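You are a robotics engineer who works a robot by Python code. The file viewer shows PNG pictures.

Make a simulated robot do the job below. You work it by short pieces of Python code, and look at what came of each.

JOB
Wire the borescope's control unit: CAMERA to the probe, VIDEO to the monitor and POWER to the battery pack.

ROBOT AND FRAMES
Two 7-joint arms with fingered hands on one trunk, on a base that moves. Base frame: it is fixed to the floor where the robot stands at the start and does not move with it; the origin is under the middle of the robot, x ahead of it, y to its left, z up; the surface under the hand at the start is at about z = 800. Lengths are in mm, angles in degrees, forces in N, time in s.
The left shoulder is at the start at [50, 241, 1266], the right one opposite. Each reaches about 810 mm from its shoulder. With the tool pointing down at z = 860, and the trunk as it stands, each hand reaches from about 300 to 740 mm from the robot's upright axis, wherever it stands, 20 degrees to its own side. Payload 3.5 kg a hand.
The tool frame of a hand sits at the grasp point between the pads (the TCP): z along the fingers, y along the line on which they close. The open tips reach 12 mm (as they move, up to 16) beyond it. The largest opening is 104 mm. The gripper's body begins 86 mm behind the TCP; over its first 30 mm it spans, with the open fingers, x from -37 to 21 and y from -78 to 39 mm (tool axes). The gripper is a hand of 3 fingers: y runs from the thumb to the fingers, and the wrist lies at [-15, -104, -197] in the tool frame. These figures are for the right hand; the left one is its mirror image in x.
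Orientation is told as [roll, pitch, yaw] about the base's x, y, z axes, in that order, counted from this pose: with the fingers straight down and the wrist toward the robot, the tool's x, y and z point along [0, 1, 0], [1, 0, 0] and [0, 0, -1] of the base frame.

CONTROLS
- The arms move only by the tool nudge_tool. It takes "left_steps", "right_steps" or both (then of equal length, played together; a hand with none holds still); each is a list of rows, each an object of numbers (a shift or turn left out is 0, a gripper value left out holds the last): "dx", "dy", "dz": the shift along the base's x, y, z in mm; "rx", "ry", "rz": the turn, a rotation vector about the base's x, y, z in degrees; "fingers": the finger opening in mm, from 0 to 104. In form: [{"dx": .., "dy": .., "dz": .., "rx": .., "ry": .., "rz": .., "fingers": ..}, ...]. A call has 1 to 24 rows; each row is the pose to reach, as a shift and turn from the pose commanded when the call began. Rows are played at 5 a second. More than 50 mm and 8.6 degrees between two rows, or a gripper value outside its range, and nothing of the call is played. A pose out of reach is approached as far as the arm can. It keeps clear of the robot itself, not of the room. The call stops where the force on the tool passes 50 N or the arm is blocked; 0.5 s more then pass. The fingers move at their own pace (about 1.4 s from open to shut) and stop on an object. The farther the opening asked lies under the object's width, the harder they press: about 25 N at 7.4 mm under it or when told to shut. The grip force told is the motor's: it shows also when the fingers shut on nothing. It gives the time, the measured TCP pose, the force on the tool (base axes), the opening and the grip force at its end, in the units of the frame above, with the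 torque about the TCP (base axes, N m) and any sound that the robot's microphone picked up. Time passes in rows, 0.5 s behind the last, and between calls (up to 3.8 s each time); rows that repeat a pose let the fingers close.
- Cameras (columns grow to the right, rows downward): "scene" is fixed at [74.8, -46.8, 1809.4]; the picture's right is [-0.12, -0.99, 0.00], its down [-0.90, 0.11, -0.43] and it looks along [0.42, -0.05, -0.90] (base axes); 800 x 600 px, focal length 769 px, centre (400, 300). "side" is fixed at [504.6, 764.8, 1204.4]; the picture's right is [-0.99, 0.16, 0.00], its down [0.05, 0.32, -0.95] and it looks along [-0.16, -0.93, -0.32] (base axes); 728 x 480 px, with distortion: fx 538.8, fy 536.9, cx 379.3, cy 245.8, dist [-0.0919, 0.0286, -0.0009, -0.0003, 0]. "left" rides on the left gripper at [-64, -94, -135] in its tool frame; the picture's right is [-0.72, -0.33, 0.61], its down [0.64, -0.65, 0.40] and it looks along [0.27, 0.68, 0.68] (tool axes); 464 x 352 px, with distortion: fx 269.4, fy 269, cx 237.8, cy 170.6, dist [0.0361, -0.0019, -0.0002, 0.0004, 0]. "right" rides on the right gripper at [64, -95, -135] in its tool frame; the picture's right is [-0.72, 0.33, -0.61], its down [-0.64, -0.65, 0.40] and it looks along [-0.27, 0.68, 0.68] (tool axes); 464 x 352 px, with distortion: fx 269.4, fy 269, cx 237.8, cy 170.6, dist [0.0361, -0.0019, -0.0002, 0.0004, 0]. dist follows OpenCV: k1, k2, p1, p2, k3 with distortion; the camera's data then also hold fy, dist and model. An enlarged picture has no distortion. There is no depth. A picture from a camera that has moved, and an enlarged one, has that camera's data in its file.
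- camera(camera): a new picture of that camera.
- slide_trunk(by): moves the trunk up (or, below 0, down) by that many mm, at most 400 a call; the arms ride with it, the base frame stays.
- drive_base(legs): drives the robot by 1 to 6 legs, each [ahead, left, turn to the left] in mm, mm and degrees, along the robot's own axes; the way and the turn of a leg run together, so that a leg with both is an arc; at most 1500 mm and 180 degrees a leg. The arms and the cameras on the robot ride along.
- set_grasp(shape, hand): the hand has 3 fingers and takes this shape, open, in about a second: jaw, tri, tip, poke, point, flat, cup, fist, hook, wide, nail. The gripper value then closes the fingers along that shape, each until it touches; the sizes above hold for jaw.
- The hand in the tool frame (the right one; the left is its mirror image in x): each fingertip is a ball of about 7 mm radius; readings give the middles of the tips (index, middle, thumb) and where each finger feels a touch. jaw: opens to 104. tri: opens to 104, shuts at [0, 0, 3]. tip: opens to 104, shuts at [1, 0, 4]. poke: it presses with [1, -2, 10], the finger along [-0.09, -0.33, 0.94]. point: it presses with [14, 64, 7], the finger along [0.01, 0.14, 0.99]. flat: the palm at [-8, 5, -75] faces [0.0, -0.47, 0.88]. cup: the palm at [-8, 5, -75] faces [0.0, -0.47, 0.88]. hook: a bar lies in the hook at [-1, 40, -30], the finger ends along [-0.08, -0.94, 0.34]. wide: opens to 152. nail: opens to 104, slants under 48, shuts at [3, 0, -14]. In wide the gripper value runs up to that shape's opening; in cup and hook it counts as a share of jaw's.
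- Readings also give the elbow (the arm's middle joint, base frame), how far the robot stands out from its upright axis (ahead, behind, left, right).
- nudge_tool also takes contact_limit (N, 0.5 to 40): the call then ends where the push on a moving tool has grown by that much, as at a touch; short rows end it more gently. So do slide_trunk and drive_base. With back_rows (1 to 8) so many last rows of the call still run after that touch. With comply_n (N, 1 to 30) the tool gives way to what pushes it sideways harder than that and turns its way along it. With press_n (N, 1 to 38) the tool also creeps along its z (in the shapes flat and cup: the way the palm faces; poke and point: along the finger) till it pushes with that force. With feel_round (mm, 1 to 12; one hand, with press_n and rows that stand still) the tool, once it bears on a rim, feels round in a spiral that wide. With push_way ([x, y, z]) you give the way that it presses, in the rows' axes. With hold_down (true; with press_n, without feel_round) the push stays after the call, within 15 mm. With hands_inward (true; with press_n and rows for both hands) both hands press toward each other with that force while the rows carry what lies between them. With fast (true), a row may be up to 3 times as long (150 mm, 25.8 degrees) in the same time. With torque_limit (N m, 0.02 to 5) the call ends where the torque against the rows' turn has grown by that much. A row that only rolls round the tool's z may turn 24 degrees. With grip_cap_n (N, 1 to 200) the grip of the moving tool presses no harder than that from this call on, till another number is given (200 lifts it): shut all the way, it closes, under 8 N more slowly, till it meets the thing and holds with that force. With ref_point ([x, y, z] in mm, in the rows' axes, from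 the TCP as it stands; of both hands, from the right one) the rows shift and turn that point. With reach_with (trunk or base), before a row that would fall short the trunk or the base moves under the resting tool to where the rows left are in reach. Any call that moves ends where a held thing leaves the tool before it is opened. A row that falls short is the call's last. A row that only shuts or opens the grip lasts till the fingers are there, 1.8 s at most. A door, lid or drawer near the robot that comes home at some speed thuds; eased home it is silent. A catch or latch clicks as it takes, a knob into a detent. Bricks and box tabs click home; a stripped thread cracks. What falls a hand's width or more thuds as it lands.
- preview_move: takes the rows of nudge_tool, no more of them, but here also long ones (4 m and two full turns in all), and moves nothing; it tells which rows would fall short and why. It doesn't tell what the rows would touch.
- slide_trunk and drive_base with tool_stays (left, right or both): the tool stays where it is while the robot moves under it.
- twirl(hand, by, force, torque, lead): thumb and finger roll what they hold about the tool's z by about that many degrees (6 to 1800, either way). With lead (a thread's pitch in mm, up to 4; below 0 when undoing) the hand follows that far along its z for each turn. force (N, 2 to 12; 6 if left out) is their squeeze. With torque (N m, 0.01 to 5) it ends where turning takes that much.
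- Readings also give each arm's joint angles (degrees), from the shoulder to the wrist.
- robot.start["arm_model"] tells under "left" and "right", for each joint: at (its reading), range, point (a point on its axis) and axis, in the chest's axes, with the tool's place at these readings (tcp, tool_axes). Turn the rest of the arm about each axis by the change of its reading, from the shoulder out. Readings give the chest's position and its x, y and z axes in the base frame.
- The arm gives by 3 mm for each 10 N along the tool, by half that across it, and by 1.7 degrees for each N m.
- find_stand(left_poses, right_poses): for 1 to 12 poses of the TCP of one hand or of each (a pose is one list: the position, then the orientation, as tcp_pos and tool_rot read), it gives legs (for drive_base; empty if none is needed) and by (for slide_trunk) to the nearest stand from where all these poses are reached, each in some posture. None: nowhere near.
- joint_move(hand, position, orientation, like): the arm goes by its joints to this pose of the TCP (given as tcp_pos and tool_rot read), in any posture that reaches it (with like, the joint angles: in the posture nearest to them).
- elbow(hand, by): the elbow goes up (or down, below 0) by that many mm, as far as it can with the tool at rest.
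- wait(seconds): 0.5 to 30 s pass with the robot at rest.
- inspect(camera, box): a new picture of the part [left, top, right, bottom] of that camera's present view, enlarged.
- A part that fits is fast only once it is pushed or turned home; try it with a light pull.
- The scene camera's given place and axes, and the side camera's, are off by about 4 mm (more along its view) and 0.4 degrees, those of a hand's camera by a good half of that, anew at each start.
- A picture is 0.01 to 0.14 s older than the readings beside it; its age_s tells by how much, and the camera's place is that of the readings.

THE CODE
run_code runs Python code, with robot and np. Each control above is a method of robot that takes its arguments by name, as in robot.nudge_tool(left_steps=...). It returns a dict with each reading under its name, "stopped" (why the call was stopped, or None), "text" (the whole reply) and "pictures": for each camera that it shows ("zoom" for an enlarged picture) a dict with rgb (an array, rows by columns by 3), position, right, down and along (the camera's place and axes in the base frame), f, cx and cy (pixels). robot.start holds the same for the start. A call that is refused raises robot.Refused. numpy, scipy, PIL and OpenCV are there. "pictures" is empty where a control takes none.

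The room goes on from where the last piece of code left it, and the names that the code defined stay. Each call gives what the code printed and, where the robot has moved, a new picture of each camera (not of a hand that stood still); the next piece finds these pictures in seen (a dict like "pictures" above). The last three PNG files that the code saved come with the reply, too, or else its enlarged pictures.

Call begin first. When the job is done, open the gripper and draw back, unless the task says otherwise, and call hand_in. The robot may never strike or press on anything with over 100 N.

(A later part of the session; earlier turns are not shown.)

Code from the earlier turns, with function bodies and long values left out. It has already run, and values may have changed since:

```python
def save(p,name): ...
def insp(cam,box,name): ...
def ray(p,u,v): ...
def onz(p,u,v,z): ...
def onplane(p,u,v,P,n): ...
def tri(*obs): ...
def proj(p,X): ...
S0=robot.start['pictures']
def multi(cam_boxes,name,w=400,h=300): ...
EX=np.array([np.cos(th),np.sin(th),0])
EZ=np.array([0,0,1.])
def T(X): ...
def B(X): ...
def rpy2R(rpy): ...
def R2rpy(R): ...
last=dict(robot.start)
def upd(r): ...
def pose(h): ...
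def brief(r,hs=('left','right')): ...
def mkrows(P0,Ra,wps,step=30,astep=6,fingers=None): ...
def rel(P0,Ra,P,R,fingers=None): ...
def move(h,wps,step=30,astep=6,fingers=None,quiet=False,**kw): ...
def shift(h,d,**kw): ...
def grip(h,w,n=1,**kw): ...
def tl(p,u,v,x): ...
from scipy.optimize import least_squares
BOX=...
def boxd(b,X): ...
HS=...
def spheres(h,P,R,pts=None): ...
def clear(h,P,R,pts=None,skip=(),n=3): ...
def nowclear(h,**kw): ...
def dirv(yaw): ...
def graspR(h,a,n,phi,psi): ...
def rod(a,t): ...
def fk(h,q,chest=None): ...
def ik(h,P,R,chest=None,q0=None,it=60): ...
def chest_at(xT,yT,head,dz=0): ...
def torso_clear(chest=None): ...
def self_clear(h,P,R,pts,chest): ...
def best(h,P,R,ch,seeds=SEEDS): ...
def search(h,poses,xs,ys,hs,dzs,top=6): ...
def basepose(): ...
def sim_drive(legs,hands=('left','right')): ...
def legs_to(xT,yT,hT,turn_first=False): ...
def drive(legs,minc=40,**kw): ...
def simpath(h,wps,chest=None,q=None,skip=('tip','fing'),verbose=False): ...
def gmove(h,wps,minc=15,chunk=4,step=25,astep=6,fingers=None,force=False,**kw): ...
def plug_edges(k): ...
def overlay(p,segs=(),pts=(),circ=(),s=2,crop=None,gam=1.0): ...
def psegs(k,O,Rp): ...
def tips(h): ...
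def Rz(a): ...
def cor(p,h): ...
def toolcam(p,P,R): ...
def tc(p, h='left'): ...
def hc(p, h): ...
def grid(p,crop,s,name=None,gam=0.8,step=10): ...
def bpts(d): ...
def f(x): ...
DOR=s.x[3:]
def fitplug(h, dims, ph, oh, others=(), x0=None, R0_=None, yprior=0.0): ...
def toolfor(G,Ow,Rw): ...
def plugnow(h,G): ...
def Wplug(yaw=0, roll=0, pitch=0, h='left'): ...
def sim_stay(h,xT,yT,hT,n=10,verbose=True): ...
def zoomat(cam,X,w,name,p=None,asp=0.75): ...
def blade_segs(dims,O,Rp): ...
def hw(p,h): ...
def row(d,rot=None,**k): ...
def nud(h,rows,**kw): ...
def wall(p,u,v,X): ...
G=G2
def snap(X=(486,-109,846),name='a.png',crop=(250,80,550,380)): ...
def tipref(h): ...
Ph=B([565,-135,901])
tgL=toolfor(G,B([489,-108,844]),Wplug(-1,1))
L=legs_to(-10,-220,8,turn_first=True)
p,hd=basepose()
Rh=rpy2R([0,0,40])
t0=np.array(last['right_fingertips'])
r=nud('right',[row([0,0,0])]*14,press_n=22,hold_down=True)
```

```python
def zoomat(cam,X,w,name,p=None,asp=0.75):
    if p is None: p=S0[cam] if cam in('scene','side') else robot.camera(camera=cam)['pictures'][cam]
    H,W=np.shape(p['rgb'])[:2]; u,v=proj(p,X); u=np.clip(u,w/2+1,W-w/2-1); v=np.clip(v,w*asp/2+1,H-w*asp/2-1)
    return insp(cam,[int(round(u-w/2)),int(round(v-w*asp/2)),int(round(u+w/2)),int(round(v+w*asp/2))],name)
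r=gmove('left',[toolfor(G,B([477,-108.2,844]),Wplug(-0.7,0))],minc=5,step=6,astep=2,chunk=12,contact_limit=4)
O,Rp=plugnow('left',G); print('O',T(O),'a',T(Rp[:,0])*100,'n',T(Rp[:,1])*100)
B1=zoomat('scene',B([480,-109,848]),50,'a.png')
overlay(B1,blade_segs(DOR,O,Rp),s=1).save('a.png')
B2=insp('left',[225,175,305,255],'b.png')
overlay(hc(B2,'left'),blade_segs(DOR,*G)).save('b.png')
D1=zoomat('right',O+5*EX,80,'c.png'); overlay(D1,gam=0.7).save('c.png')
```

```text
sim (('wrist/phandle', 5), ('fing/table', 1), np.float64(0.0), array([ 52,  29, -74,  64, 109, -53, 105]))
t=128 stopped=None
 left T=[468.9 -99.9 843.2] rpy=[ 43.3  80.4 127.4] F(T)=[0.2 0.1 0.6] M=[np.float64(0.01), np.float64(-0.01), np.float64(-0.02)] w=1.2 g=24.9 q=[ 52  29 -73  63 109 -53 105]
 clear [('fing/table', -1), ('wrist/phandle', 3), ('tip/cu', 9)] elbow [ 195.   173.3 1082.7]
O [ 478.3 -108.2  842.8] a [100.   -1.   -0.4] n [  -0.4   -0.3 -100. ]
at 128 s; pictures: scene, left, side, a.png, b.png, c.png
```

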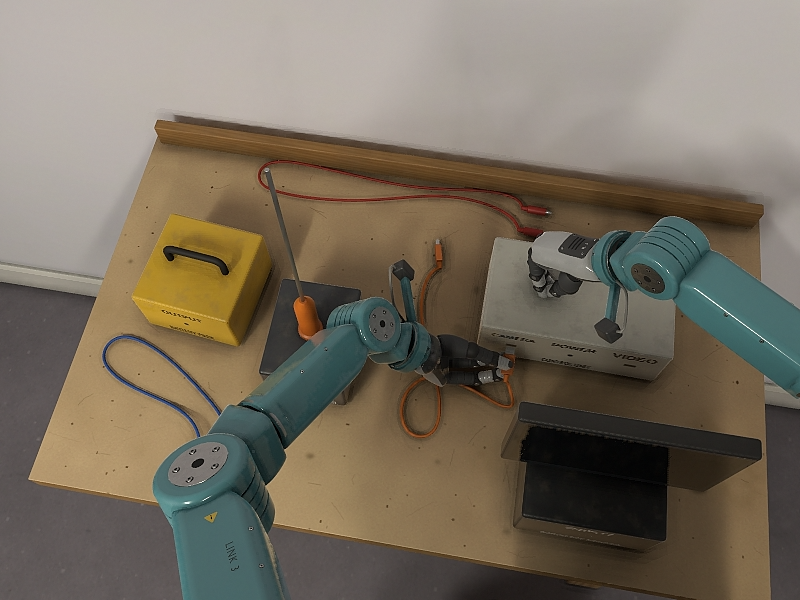

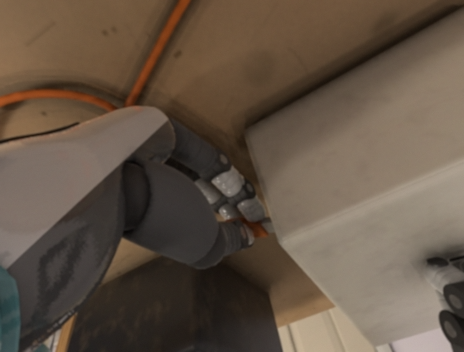

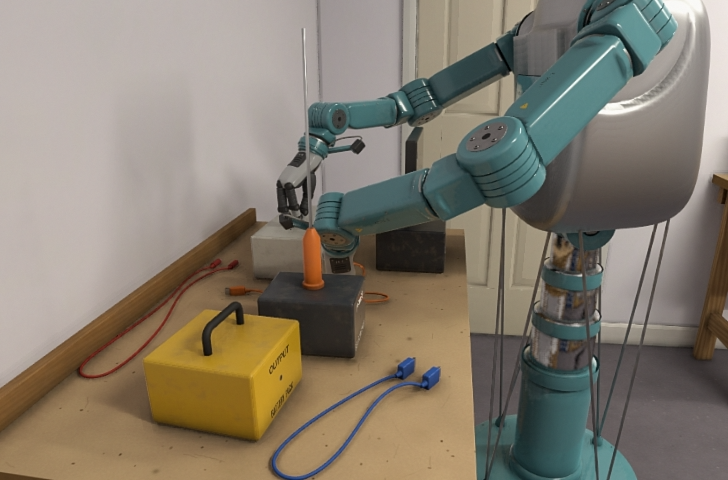

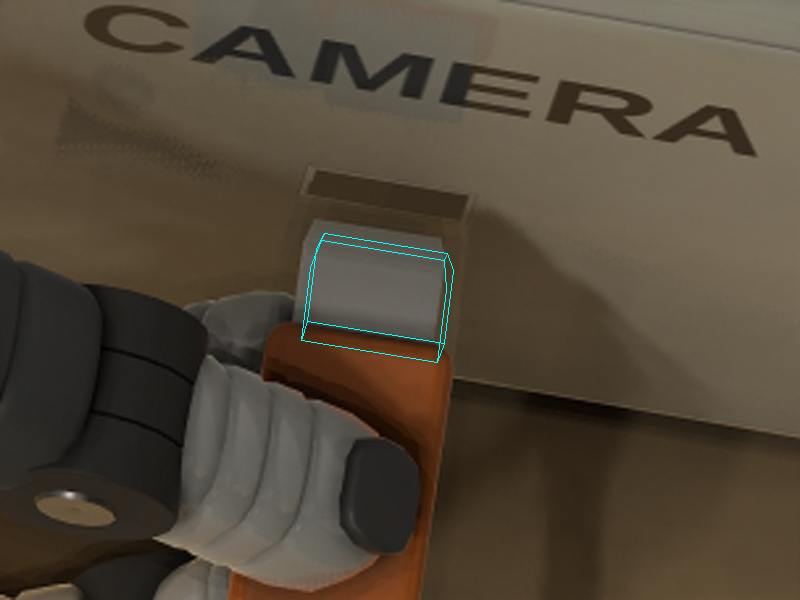

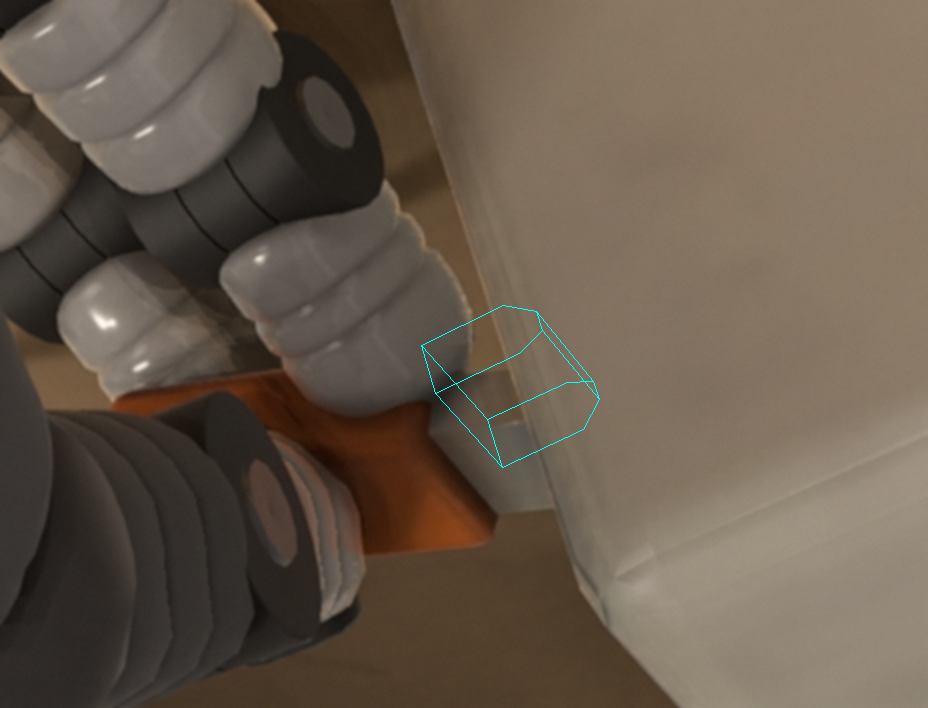

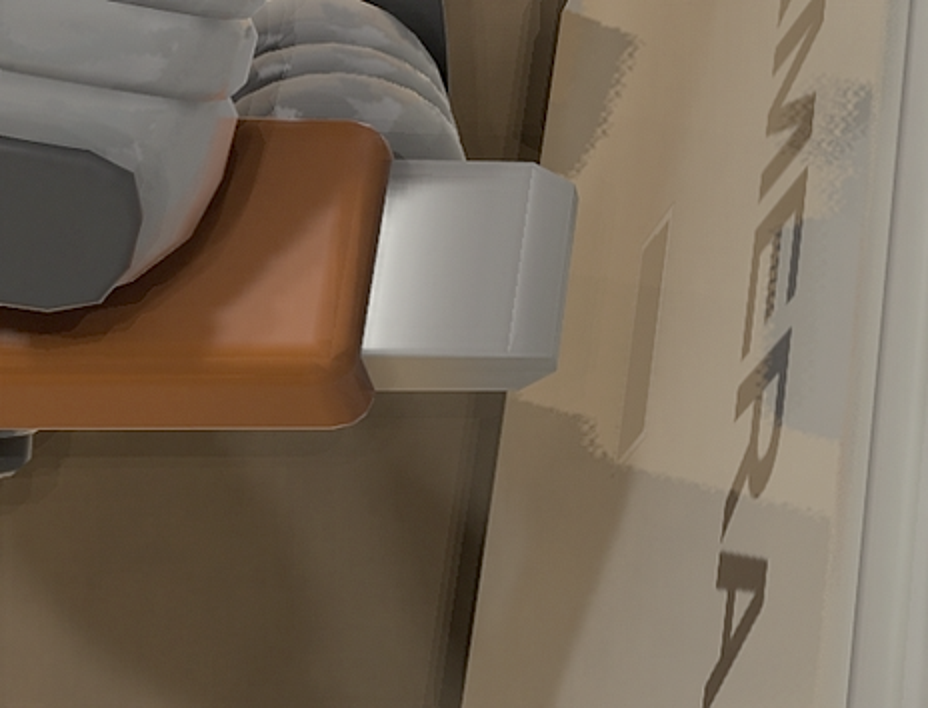

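```python
r=nud('left',[row([-3,0,1]),row([-10,0,4]),row([-20,0,10],[2,0,0]),row([-24,0,20],[5,0,0])],grip_cap_n=10)
r=nud('right',[row([0,0,d]) for d in (3,8,20,40,60)])
r=gmove('right',[(B([580,-200,1020]),rpy2R([0,0,-8]))],minc=25)
r=upd(robot.set_grasp(shape='tip',hand='right')); r=grip('right',6); print(r['right_fingertips'],r['right_width'])
P,R=pose('right')
E1=zoomat('side',P+[0,0,50],130,'a.png'); E2=insp('right',[140,110,340,290],'b.png'); E3=zoomat('scene',P+[0,0,40],160,'c.png')
```

```text
t=129 stopped=None
 left T=[445.9 -98.9 863.6] rpy=[ 24.2  76.7 108.6] F(T)=[-0.1 -0.1  0. ] M=[np.float64(0.01), np.float64(0.03), np.float64(-0.04)] w=0.7 g=10.6 q=[ 55  35 -78  79 100 -50 120]
   left_touch [[-6.4, 6.2, 2.8], [11.0, 4.1, 4.0], [3.3, -4.0, 2.7]]
t=131 stopped=None
 right T=[ 555.9 -142.6  948.9] rpy=[ 0.2 -0.2 40. ] F(T)=[0.4 0.4 0.7] M=[np.float64(-0.03), np.float64(0.0), np.float64(0.0)] w=0.1 g=24.9 q=[ 66  14 -66  72  57 -58   2]
sim (('fore/screen', 51), ('tip/cu', 57), np.float64(0.5), array([ 70,  16, -63,  86,  32, -86,  56]))
t=134 stopped=None
 right T=[ 580.7 -201.2 1018.9] rpy=[ 0.1 -0.2 -8. ] F(T)=[-0.2 -0.4  0.8] M=[np.float64(0.01), np.float64(0.05), np.float64(-0.02)] w=0.1 g=24.7 q=[ 69  16 -62  85  32 -86  56]
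 clear [('fore/screen', 71), ('elbow/screen', 74), ('upper/screen', 84)] elbow [ 351.4 -472.2 1150.2]
[[1.2, 7.7, 4.5], [-9.3, -4.2, -48.1], [0.2, -10.6, 2.7]] 6.8
at 137 s; pictures: scene, right, left, side, a.png, b.png, c.png
```

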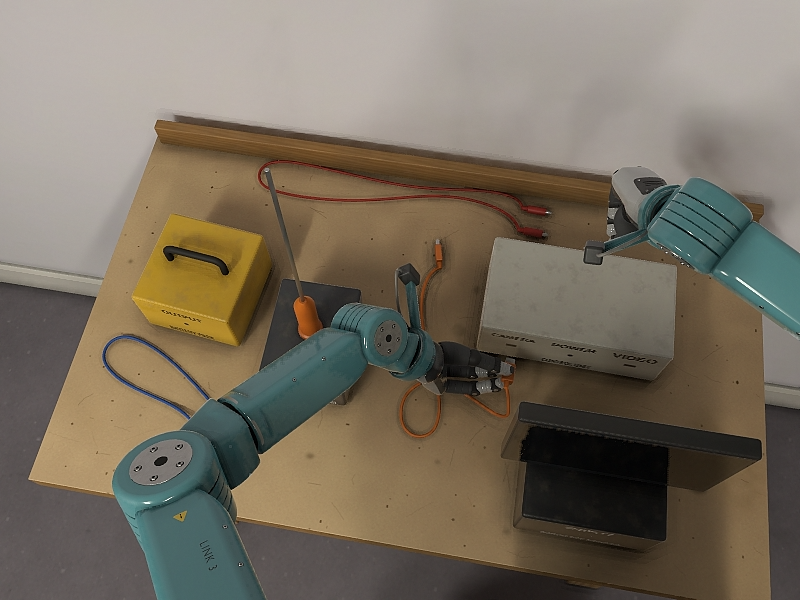

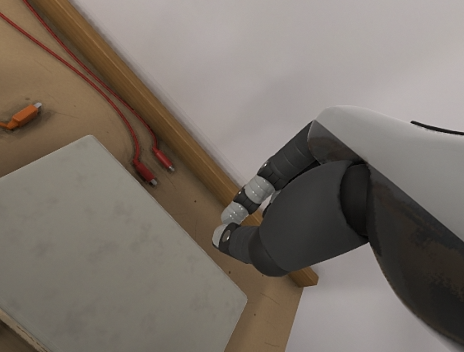

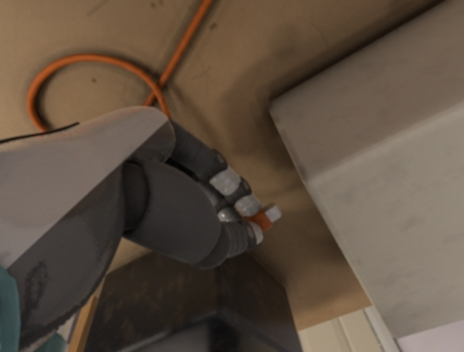

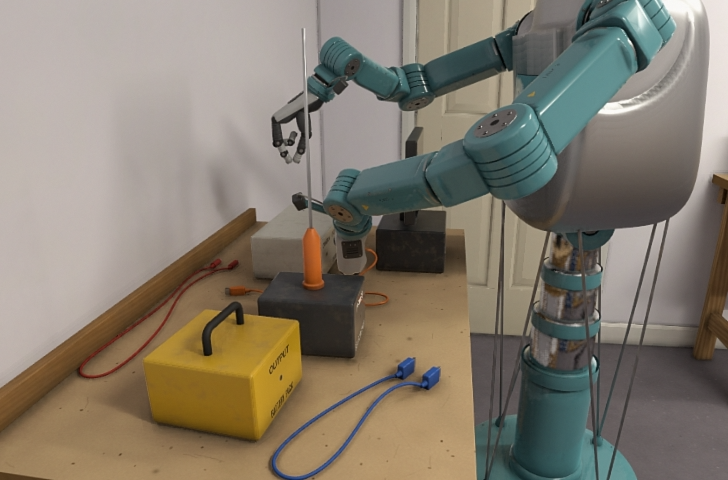

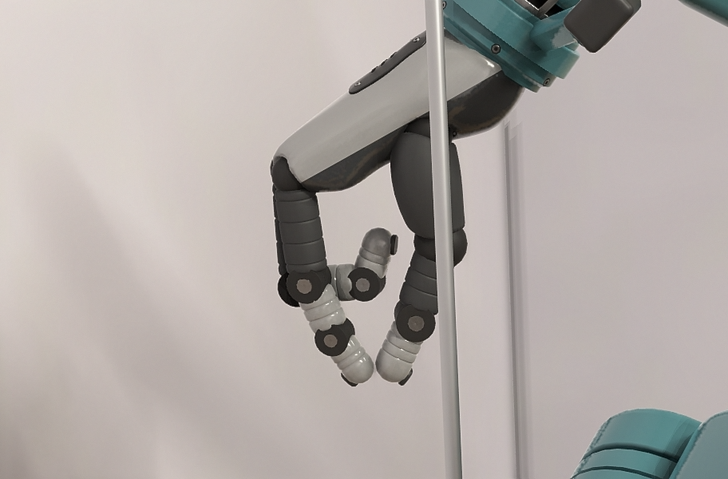

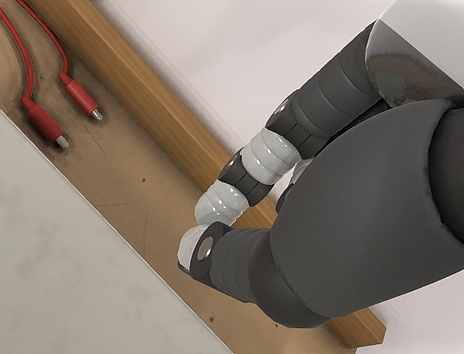

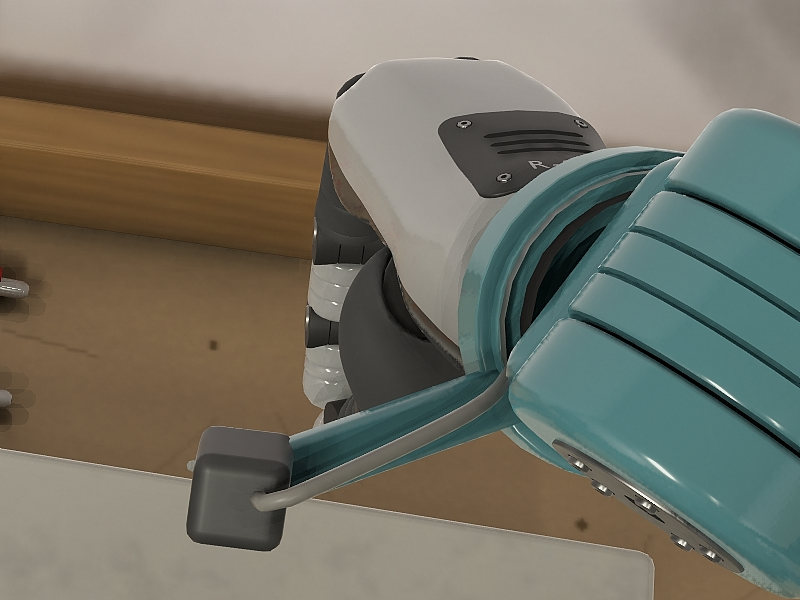

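```python
B2=insp('left',[225,175,305,255],'b.png'); grid(B2,[170,110,330,270],5,'a.png',gam=0.6)
overlay(hc(B2,'left'),blade_segs(DOR,*G)).save('b.png'); print(last['left_fingertips'])
```

```text
[[-5.3, 7.8, 3.1], [11.7, 7.9, 5.2], [2.1, -7.2, 2.2]]
at 137 s; pictures: a.png, b.png
```

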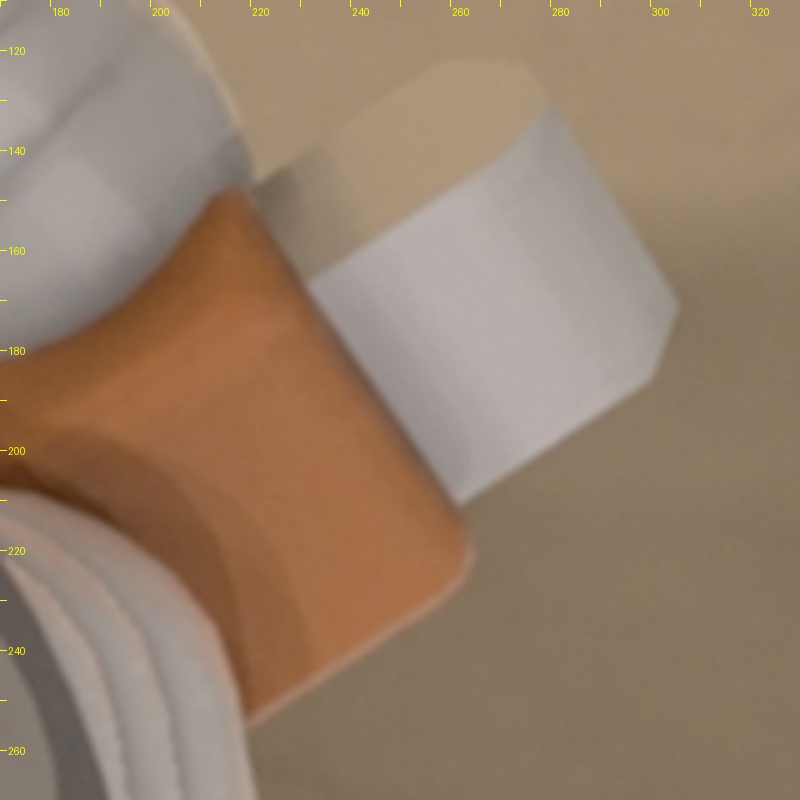

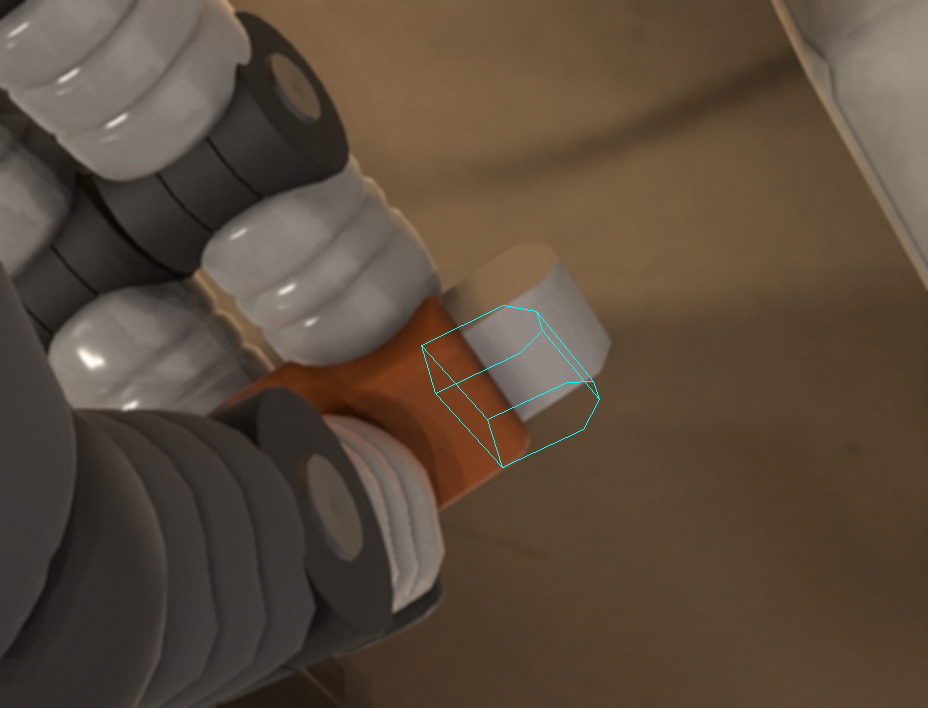

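```python
o={'b+':(220,147),'b-':(231.5,166.5),'c+':(258,122),'c-':(270.5,141.5),'t+':(274,122.5),'t-':(280,131),'T-':(306,171),'C-':(300,186),'B-':(261,210.5)}
G=fitplug('left',DOR,hc(B2,'left'),o); print([G[1].T@(np.array(t)-G[0]) for t in last['left_fingertips']])
def Wstand(yawT):
    a=B(dirv(yawT)); return np.stack([a,np.cross(EZ,a),EZ],1)
r=gmove('right',[(B([560,-330,1090]),rpy2R([0,0,10]))],minc=25)
wps=[toolfor(G,B([445,-80,905]),Wplug(-15,35)),toolfor(G,B([420,-50,920]),Wplug(-50,70)),toolfor(G,B([385,-45,900]),Wstand(-90))]
print(simpath('left',wps))
ch,q=sim_stay('left',-80,-215,8,n=3)
print(simpath('left',wps+[toolfor(G,B([385,-45,809]),Wstand(-90))],chest=ch,q=q,verbose=True))
print(sim_drive(legs_to(-80,-215,8),hands=('right',)))
```

```text
O [-10.5   1.1  10.5] rotvec [ 8.9 15.3 -4.5] shifts [] res 1.0 a [-96.2   5.6  26.8] n [ 9.7 98.5 14.2] psi 8.2
[array([-6.6,  6.1,  6.8]), array([-22.4,   8.1,   0.4]), array([-14.8,  -8.1,   3.3])]
sim (('fore/screen', 86), ('tip/cu', 131), np.float64(0.0), array([ 70,  41, -52, 103,  56, -83,  31]))
t=139 stopped=None
 right T=[ 560.2 -328.5 1089.3] rpy=[-0.1  0.1  9.7] F(T)=[ 0.6  0.1 -0.3] M=[np.float64(-0.03), np.float64(0.01), np.float64(-0.02)] w=6.7 g=0.0 q=[ 70  41 -52 103  55 -83  31]
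 clear [('cam/screen', 164), ('fore/screen', 173), ('hand/screen', 190)] elbow [ 321.3 -599.3 1180. ]
(('cam/screen', -11), ('fing/table', 31), np.float64(0.3), array([  79,   53, -116,  126,    3,  -49,  106]))
[ 56  32 -76  71 102 -53 116] 0 [('wrist/phandle', 27)] [ 176.9  186.8 1101.9] (131.87740696176863, 'mon')
[ 58  27 -75  63 104 -55 112] 0 [('wrist/phandle', 27)] [ 169.3  169.8 1102.4] (152.77808498574575, 'mon')
[ 60  22 -74  53 106 -58 108] 0 [('wrist/phandle', 27)] [ 162.4  148.7 1104.7] (173.99194187872635, 'mon')
[445.4 -95.5 868.2] [ 61  24 -77  58 102 -57 111] 0 ('wrist/rod', 39) ('fing/table', 31) [ 163.3  158.2 1113.6]
[443.8 -92.1 874.2] [ 64  25 -79  63  98 -57 115] 0 ('wrist/rod', 46) ('fing/cu', 32) [ 164.7  166.3 1123. ]
[442.1 -88.8 880.2] [ 66  27 -82  67  94 -56 118] 0 ('wrist/rod', 54) ('fing/cu', 32) [ 166.5  172.9 1132.6]
[440.4 -85.4 886.3] [ 68  28 -84  71  90 -57 121] 0 ('wrist/rod', 63) ('fing/cu', 33) [ 168.4  178.2 1142.2]
[438.7 -82.  892.3] [ 70  28 -86  74  86 -57 124] 0 ('wrist/rod', 72) ('fing/cu', 33) [ 170.5  182.4 1151.6]
[437.1 -78.6 898.3] [ 72  29 -88  78  82 -59 127] 0 ('hand/screen', 75) ('fing/cu', 34) [ 172.6  185.7 1160.6]
[435.4 -75.2 904.3] [ 74  29 -90  81  78 -60 129] 0 ('hand/screen', 70) ('fing/cu', 35) [ 174.7  188.  1169.2]
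[433.7 -71.9 910.3] [ 76  30 -91  84  74 -62 131] 0 ('wrist/screen', 63) ('fing/cu', 37) [ 176.8  189.5 1177.4]
[431.6 -68.6 912. ] [ 77  30 -93  85  71 -62 130] 0 ('wrist/screen', 59) ('fing/cu', 39) [ 177.7  190.8 1182.1]
[429.5 -65.4 913.7] [ 78  30 -94  87  69 -63 129] 0 ('wrist/screen', 56) ('fing/cu', 41) [ 178.3  192.1 1186.6]
[427.3 -62.1 915.4] [ 79  30 -95  89  66 -64 128] 0 ('wrist/screen', 52) ('fing/cu', 44) [ 178.8  193.3 1190.9]
[425.2 -58.9 917.1] [ 80  31 -96  91  63 -64 126] 0 ('wrist/screen', 49) ('fing/cu', 47) [ 179.2  194.6 1195. ]
[423.1 -55.6 918.7] [ 81  31 -98  93  61 -65 125] 0 ('wrist/screen', 46) ('fing/cu', 50) [ 179.5  195.9 1199. ]
[421.  -52.4 920.4] [ 82  31 -99  95  58 -66 124] 0 ('wrist/screen', 43) ('fing/cu', 53) [ 179.6  197.2 1202.9]
[418.8 -49.1 922.1] [  83   31 -100   97   55  -66  123] 0 ('wrist/screen', 41) ('fing/cu', 57) [ 179.6  198.5 1206.5]
[416.7 -45.9 923.8] [  84   32 -102   99   52  -67  122] 0 ('cam/screen', 38) ('fing/cu', 60) [ 179.5  199.9 1210. ]
[414.6 -42.7 925.5] [  85   32 -103  100   49  -67  121] 0 ('cam/screen', 27) ('fing/cu', 63) [ 179.2  201.3 1213.3]
[412.4 -39.4 927.2] [  86   32 -105  102   46  -68  119] 0 ('cam/screen', 16) ('fing/screen', 64) [ 178.8  202.8 1216.4]
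[409.2 -38.6 925. ] [  86   34 -106  104   43  -66  118] 0 ('cam/screen', 2) ('fing/screen', 62) [ 173.9  209.3 1215.6]
[406.  -37.8 922.7] [  85   35 -107  106   39  -63  116] 0 ('cam/screen', -10) ('fing/screen', 62) [ 168.9  215.6 1214.8]
[402.8 -36.9 920.5] [  85   37 -108  108   35  -60  114] 0 ('cam/screen', -12) ('fing/screen', 61) [ 163.6  221.8 1213.8]
[399.6 -36.1 918.3] [  85   38 -109  109   31  -58  112] 0 ('cam/screen', -7) ('fing/screen', 62) [ 158.2  227.8 1212.7]
[396.4 -35.3 916. ] [  84   40 -110  110   28  -55  110] 0 ('cam/screen', 1) ('fing/screen', 63) [ 152.6  233.6 1211.6]
[393.1 -34.5 913.8] [  84   41 -112  111   24  -51  108] 0 ('cam/screen', 13) ('fing/screen', 65) [ 146.9  239.3 1210.3]
[389.9 -33.7 911.6] [  84   42 -112  112   20  -48  107] 0 ('cam/screen', 25) ('fing/screen', 67) [ 141.1  244.6 1209. ]
[386.7 -32.8 909.3] [  83   44 -113  112   16  -45  105] 0 ('cam/screen', 38) ('fing/screen', 68) [ 135.3  249.7 1207.6]
[383.5 -32.  907.1] [  83   45 -114  112   12  -41  103] 0 ('cam/screen', 51) ('fing/screen', 69) [ 129.5  254.4 1206.2]
[383.5 -32.  884.3] [  79   44 -114  109    8  -40  105] 0 ('cam/screen', 51) ('fing/screen', 70) [ 129.8  249.6 1191.1]
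[383.5 -32.  861.6] [  75   43 -113  105    5  -38  106] 0 ('cam/screen', 51) ('tip/table', 52) [ 129.6  244.1 1176. ]
[383.5 -32.  838.8] [  72   41 -112  102    1  -37  108] 0 ('cam/screen', 51) ('tip/table', 29) [ 128.7  237.8 1160.9]
[383.5 -32.  816.1] [  68   40 -111   97   -2  -35  110] 0 ('cam/screen', 51) ('tip/table', 6) [ 127.3  230.8 1145.6]
(('cam/screen', -12), ('tip/table', 6), np.float64(0.3), array([  68,   40, -111,   97,   -2,  -35,  110]))
{'right': ('fing/screen', 130), 'torso': ('mon', 114)}
at 139 s; pictures: scene, right, side
```

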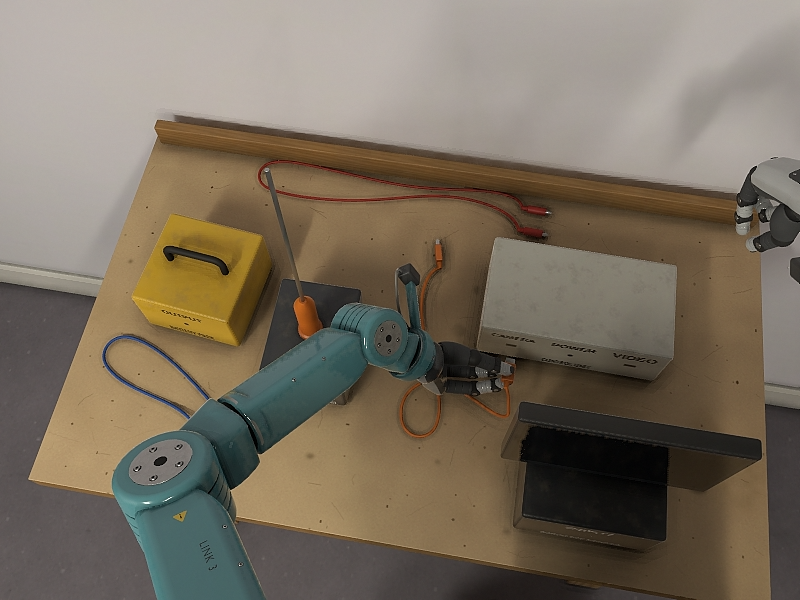

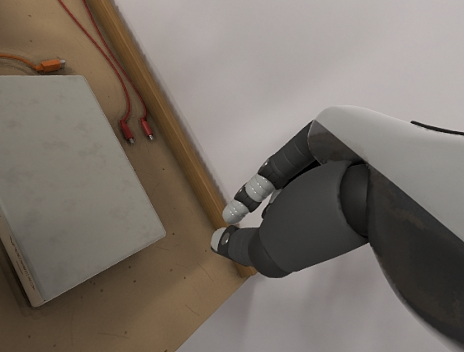

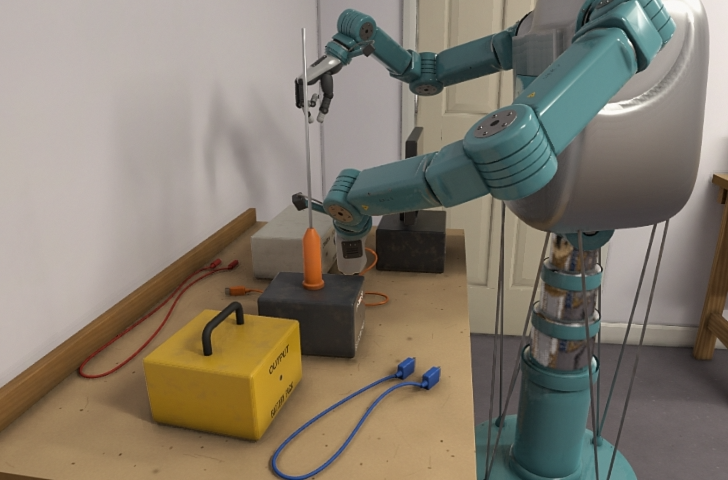

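```python
L=legs_to(-80,-215,8); r=upd(robot.drive_base(legs=L,tool_stays='left')); p,hd=basepose(); print(T(p),hd+16.6,nowclear('left'),r['stopped'])
wps=[toolfor(G,B([440,-65,905]),Wplug(-15,35)),toolfor(G,B([405,-10,915]),Wplug(-50,70)),toolfor(G,B([380,-10,890]),Wstand(-90)),toolfor(G,B([375,-35,850]),Wstand(-90))]
r=gmove('left',wps,minc=20,chunk=4)
```

```text
[ -77.1 -216.4    0. ] 8.000000000000002 [('fing/table', 21), ('wrist/phandle', 28), ('tip/cu', 29)] None
sim (('cam/screen', 22), ('fing/table', 31), np.float64(0.4), array([  71,   46, -109,  107,    4,  -39,  103]))
t=151 stopped=None
 left T=[372.7 -22.2 858.1] rpy=[-14.9  -9.2 -19.8] F(T)=[ 0.3  0.2 -0.8] M=[np.float64(0.0), np.float64(0.01), np.float64(0.01)] w=1.6 g=9.6 q=[  71   46 -108  108    4  -40  102]
 clear [('tip/table', 48), ('fing/table', 58), ('cam/screen', 64)] elbow [ 113.8  254.8 1163.9]
at 151 s; pictures: scene, right, left, side
```

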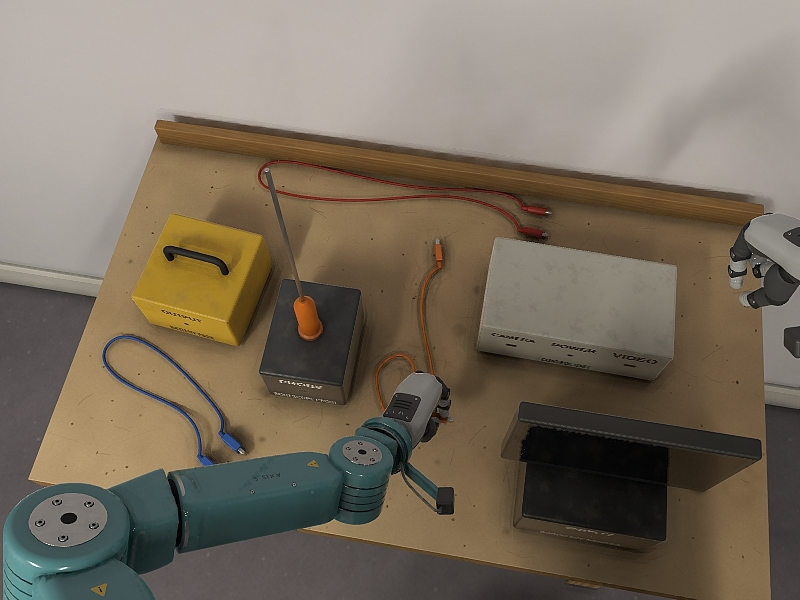

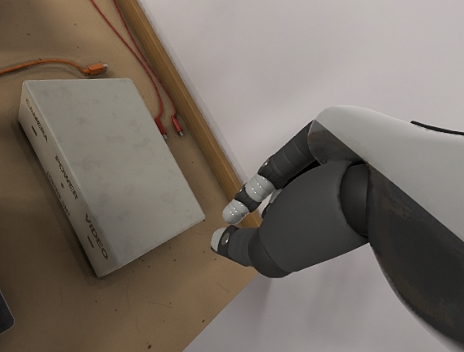

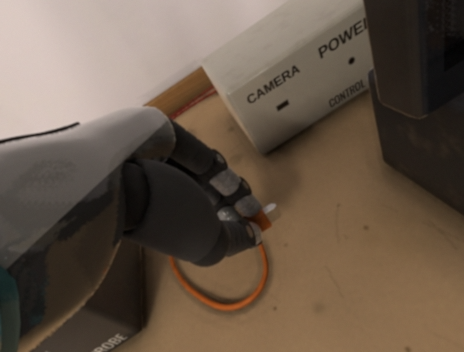

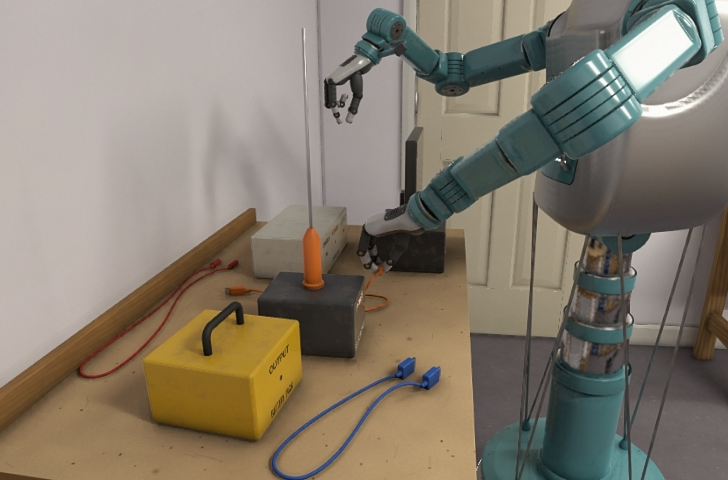

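```python
F1=insp('left',[245,75,325,135],'a.png'); overlay(F1,gam=0.6).save('a.png')
B2=insp('left',[225,175,305,255],'b.png'); overlay(hc(B2,'left'),blade_segs(DOR,*G),gam=0.7).save('b.png')
F3=insp('side',[335,235,425,325],'c.png')
p=seen['left']; print([T(onz(p,u,v,802)) for u,v in[(175,262),(195,295),(228,308),(258,292),(267,265),(258,245)]])
print([T(onz(seen['scene'],u,v,802)) for u,v in[(432,370),(400,355),(378,375),(385,410)]])
```

```text
[array([431.4,  67.1, 802. ]), array([387.8,  53.2, 802. ]), array([362.5,  28.8, 802. ]), array([360.5,   2.9, 802. ]), array([375.4, -12. , 802. ]), array([395.9, -12.5, 802. ])]
[array([454.3,  -6.9, 802. ]), array([469. ,  40.5, 802. ]), array([434.8,  65.7, 802. ]), array([387. ,  47.5, 802. ])]
at 151 s; pictures: a.png, b.png, c.png
```

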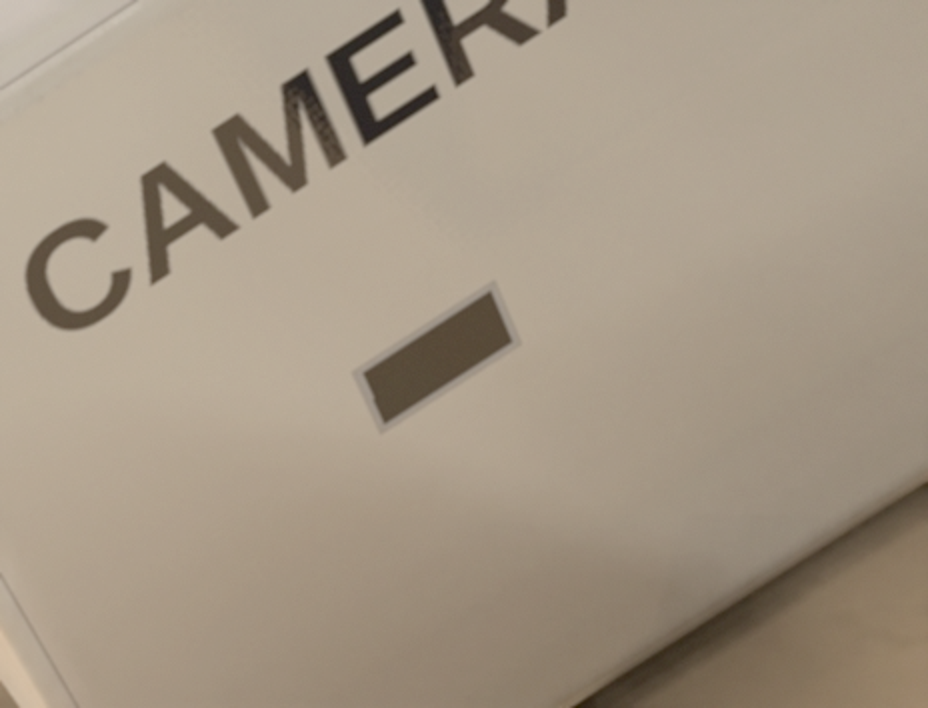

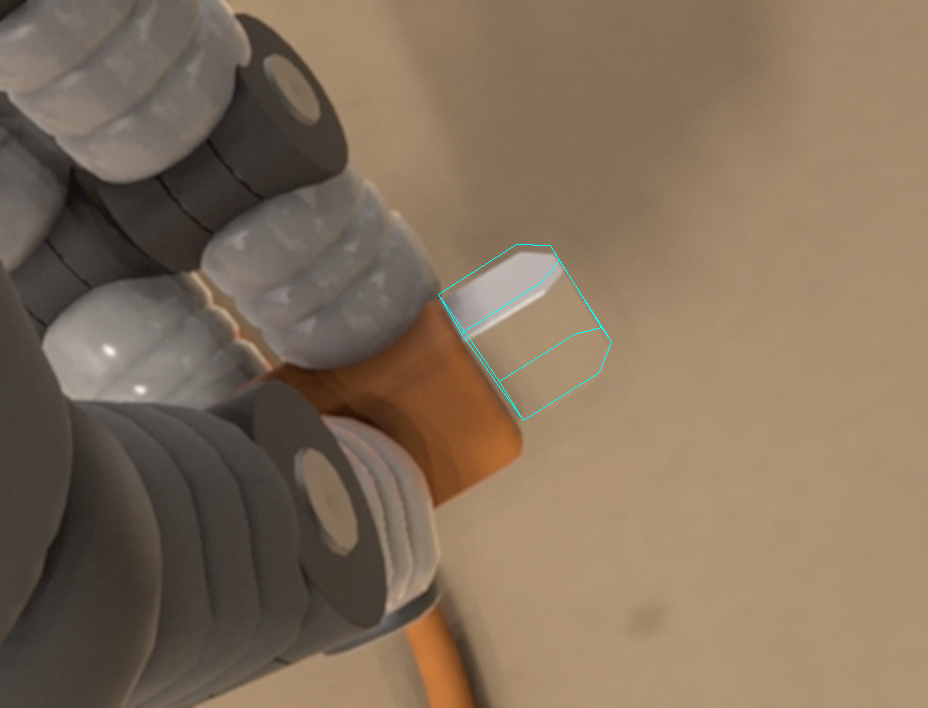

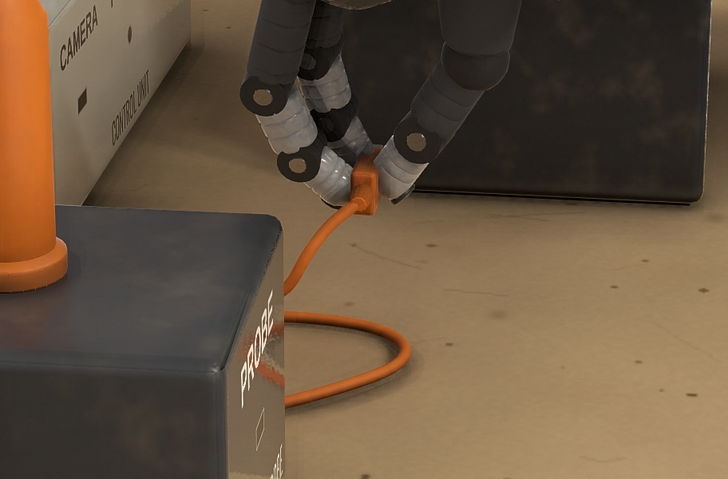

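```python
r=gmove('left',[toolfor(G,B([372,-57,840]),Wstand(-90)),toolfor(G,B([372,-57,816]),Wstand(-90))],minc=20)
r=nud('left',[row([0,0,-0.8*i]) for i in range(1,16)],contact_limit=1.8)
O,Rp=plugnow('left',G); print('O',T(O))
r=nud('left',[row([0,0,0],fingers=f) for f in (6,8,10,12,14,17,17)])
r=nud('left',[row([0,0,d]) for d in (3,8,15,25,40)])
F1=zoomat('left',O,100,'a.png'); F3=zoomat('side',O,60,'b.png')
```

```text
sim (('cam/screen', 55), ('tip/table', 13), np.float64(0.0), array([  65,   41, -107,  102,   -1,  -40,  106]))
t=151 stopped=None
 left T=[369.  -44.3 823.9] rpy=[-15.4  -9.9 -19.8] F(T)=[-0.6  0.1 -0.9] M=[np.float64(0.03), np.float64(-0.04), np.float64(-0.02)] w=1.6 g=10.0 q=[  65   41 -108  103   -3  -40  107]
 clear [('tip/table', 13), ('fing/table', 23), ('cam/screen', 57)] elbow [ 122.   237.6 1140. ]
t=155 stopped=stopped in row 14 (left hand): the force on the tool changed by as much as was asked; the commanded pose now lies on the row's line, as far along as the tool got
 left T=[369.5 -43.5 816. ] rpy=[-15.4  -9.9 -19.8] F(T)=[-0.8 -0.4  1.7] M=[np.float64(-0.03), np.float64(0.02), np.float64(0.02)] w=0.3 g=9.6 q=[  64   40 -107  101   -4  -39  108]
   left_touch [[-6.0, 5.3, 2.9], [11.4, 4.8, 5.8], [2.6, -3.9, 3.0]]
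O [371.1 -56.6 809. ]
t=157 stopped=None
 left T=[369.8 -43.4 815.6] rpy=[-15.4  -9.9 -19.8] F(T)=[-0.2  0.7  0.8] M=[np.float64(0.01), np.float64(0.02), np.float64(-0.02)] w=18.8 g=0.1 q=[  64   40 -107  101   -4  -39  108]
   left_mean force [ 0.  -0.1  1.1]
   left_touch [None, None, [4.9, -19.0, 10.4]]
t=159 stopped=None
 left T=[370.7 -44.6 855.5] rpy=[-15.4  -9.9 -19.8] F(T)=[0.9 0.6 0.1] M=[np.float64(-0.01), np.float64(0.0), np.float64(-0.01)] w=16.9 g=0.0 q=[  69   43 -107  108    3  -42  103]
at 159 s; pictures: scene, left, side, a.png, b.png
```

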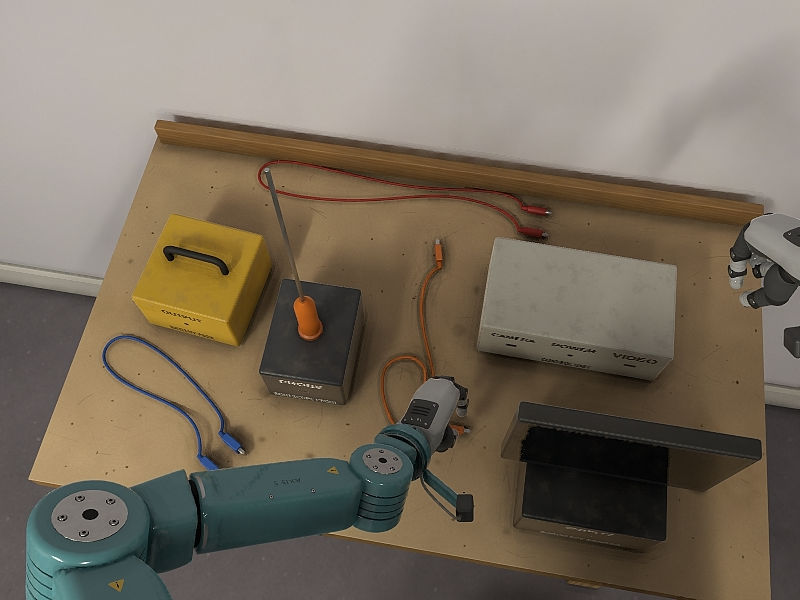

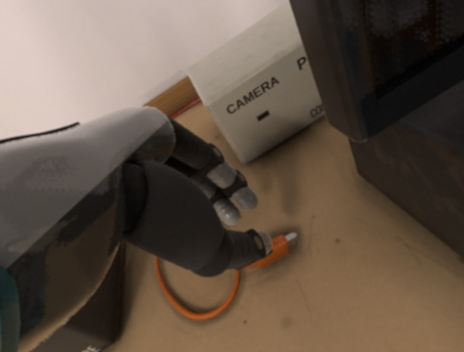

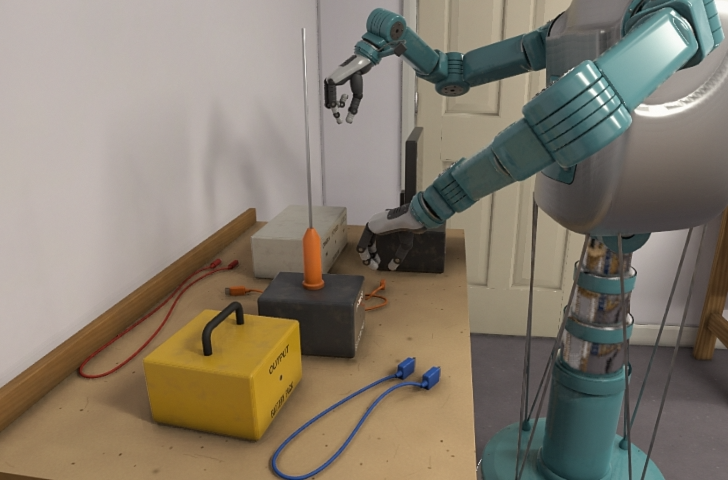

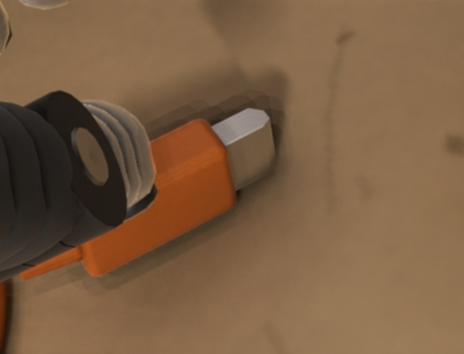

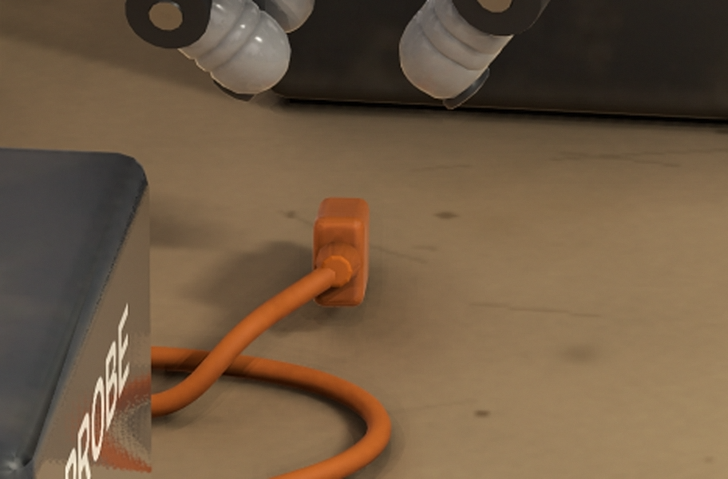

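```python
def fitstand(p,obs,dims,z,x0):
    M=bpts(dims)
    def f(x):
        O=B([x[0],x[1],z]); Rp=Wstand(x[2]); return np.concatenate([proj(p,O+Rp@np.array(M[k]))-uv for k,uv in obs.items()])
    s=least_squares(f,x0); print('stand',s.x,'res',np.abs(s.fun).max().round(1)); return B([s.x[0],s.x[1],z]),s.x[2]
Os,ys=fitstand(hw(F1,'left'),{'b+':(213,126),'b-':(225,146),'c+':(249,108),'c-':(262,128),'t+':(265,110),'t-':(270,118),'B-':(235,191)},DOR,808.25,[372,-57,-90])
overlay(hw(F1,'left'),psegs('or',Os,Wstand(ys))).save('a.png')
HSJ=HS.copy()
HST=HS.copy(); HST[:7]=[[1,8.5,4.3,7],[-9,-4,-48,7],[0,-9.5,2.5,7],[3,18,-10,8.5],[-10,5,-30,8.5],[7,29,-33,9],[-14,31,-30,9]]; HST[7:9]=[[10,31,-57,9],[-16,32,-57,9]]
_sph=spheres
def spheres(h,P,R,pts=None):
    global HS
    HS=HST if last[h+'_shape'] in('tip','nail') else HSJ
    return _sph(h,P,R,pts)
r=gmove('left',[(B([350,0,900]),None)],minc=20)
r=upd(robot.set_grasp(shape='tip',hand='left')); r=grip('left',17); print(r['left_fingertips'])
W=Wstand(ys); Rg=graspR('left',W[:,0],W[:,1],55,3)
def pinch_target(h,Os,W,Rg,back=13,up=1.5):
    mid=np.array([-0.5 if h=='left' else 0.5,-0.5,3.5]); return Os-back*W[:,0]+up*EZ-Rg@mid
Pg=pinch_target('left',Os,W,Rg); print(clear('left',Pg,Rg,n=6))
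print(simpath('left',[(Pg+[0,0,70],Rg),(Pg,Rg)],verbose=True))
```

```text
stand [374.3 -59.  -97.2] res 10.1
sim (('cam/screen', 69), ('tip/table', 60), np.float64(0.0), array([  76,   55, -109,  118,    7,  -40,   99]))
t=160 stopped=None
 left T=[347.8   3.6 899.7] rpy=[-15.4  -9.9 -19.8] F(T)=[-1.1 -0.4  0. ] M=[np.float64(-0.02), np.float64(0.0), np.float64(-0.01)] w=16.9 g=0.1 q=[  76   55 -110  118    7  -40  100]
 clear [('fing/probe', 79), ('tip/probe', 85), ('tip/table', 90)] elbow [  85.4  288.  1192.7]
[[-0.9, 11.5, 3.5], [8.5, -3.9, -47.2], [0.1, -14.1, 2.5]]
[('tip/table', 4), ('fing/table', 10), ('hand/probe', 16), ('flange/probe', 23), ('hand/table', 31), ('flange/table', 41)]
[351.   -1.5 897.7] [  75   56 -109  116    8  -34  101] 0 ('cam/screen', 103) ('fing/probe', 79) [  81.7  288.6 1191. ]
[354.2  -6.7 895.6] [  74   55 -108  113    9  -28  103] 0 ('hand/probe', 97) ('fing/probe', 80) [  81.1  288.1 1188.3]
[357.4 -11.9 893.6] [  73   55 -107  110    9  -22  105] 0 ('hand/probe', 90) ('fing/probe', 79) [  81.2  286.9 1184.6]
[360.6 -17.1 891.5] [  72   55 -106  107   10  -16  106] 0 ('hand/probe', 84) ('fing/probe', 76) [  82.   284.9 1179.8]
[363.8 -22.2 889.5] [  70   54 -105  103   11  -11  108] 0 ('hand/probe', 78) ('fing/probe', 72) [  83.4  282.1 1174.1]
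[367.  -27.4 887.5] [  69   53 -104  100   12   -5  109] 0 ('hand/probe', 69) ('fing/probe', 68) [  85.4  278.4 1167.4]
[370.2 -32.6 885.4] [  67   51 -103   96   13    1  110] 0 ('hand/probe', 59) ('fing/probe', 65) [  88.1  273.7 1160.2]
[373.5 -37.8 883.4] [  65   50 -102   91   14    7  112] 0 ('hand/probe', 48) ('fing/probe', 63) [  91.6  268.  1152.4]
[376.7 -43.  881.4] [  64   48 -102   87   15   12  113] 0 ('hand/probe', 37) ('fing/probe', 62) [  95.8  261.1 1144.3]
[376.7 -43.  858. ] [  60   45 -100   82   15   15  111] 0 ('hand/probe', 23) ('tip/table', 50) [  96.2  251.6 1128.2]
[376.7 -43.  834.7] [ 57  43 -98  77  15  17 109] 0 ('hand/probe', 17) ('tip/table', 27) [  97.   240.5 1112.7]
[376.7 -43.  811.4] [ 54  40 -97  71  15  20 108] 0 ('hand/probe', 16) ('tip/table', 4) [  98.4  227.5 1097.6]
(('hand/probe', 16), ('tip/table', 4), np.float64(0.0), array([ 54,  40, -97,  71,  15,  20, 108]))
at 164 s; pictures: scene, left, side, a.png
```

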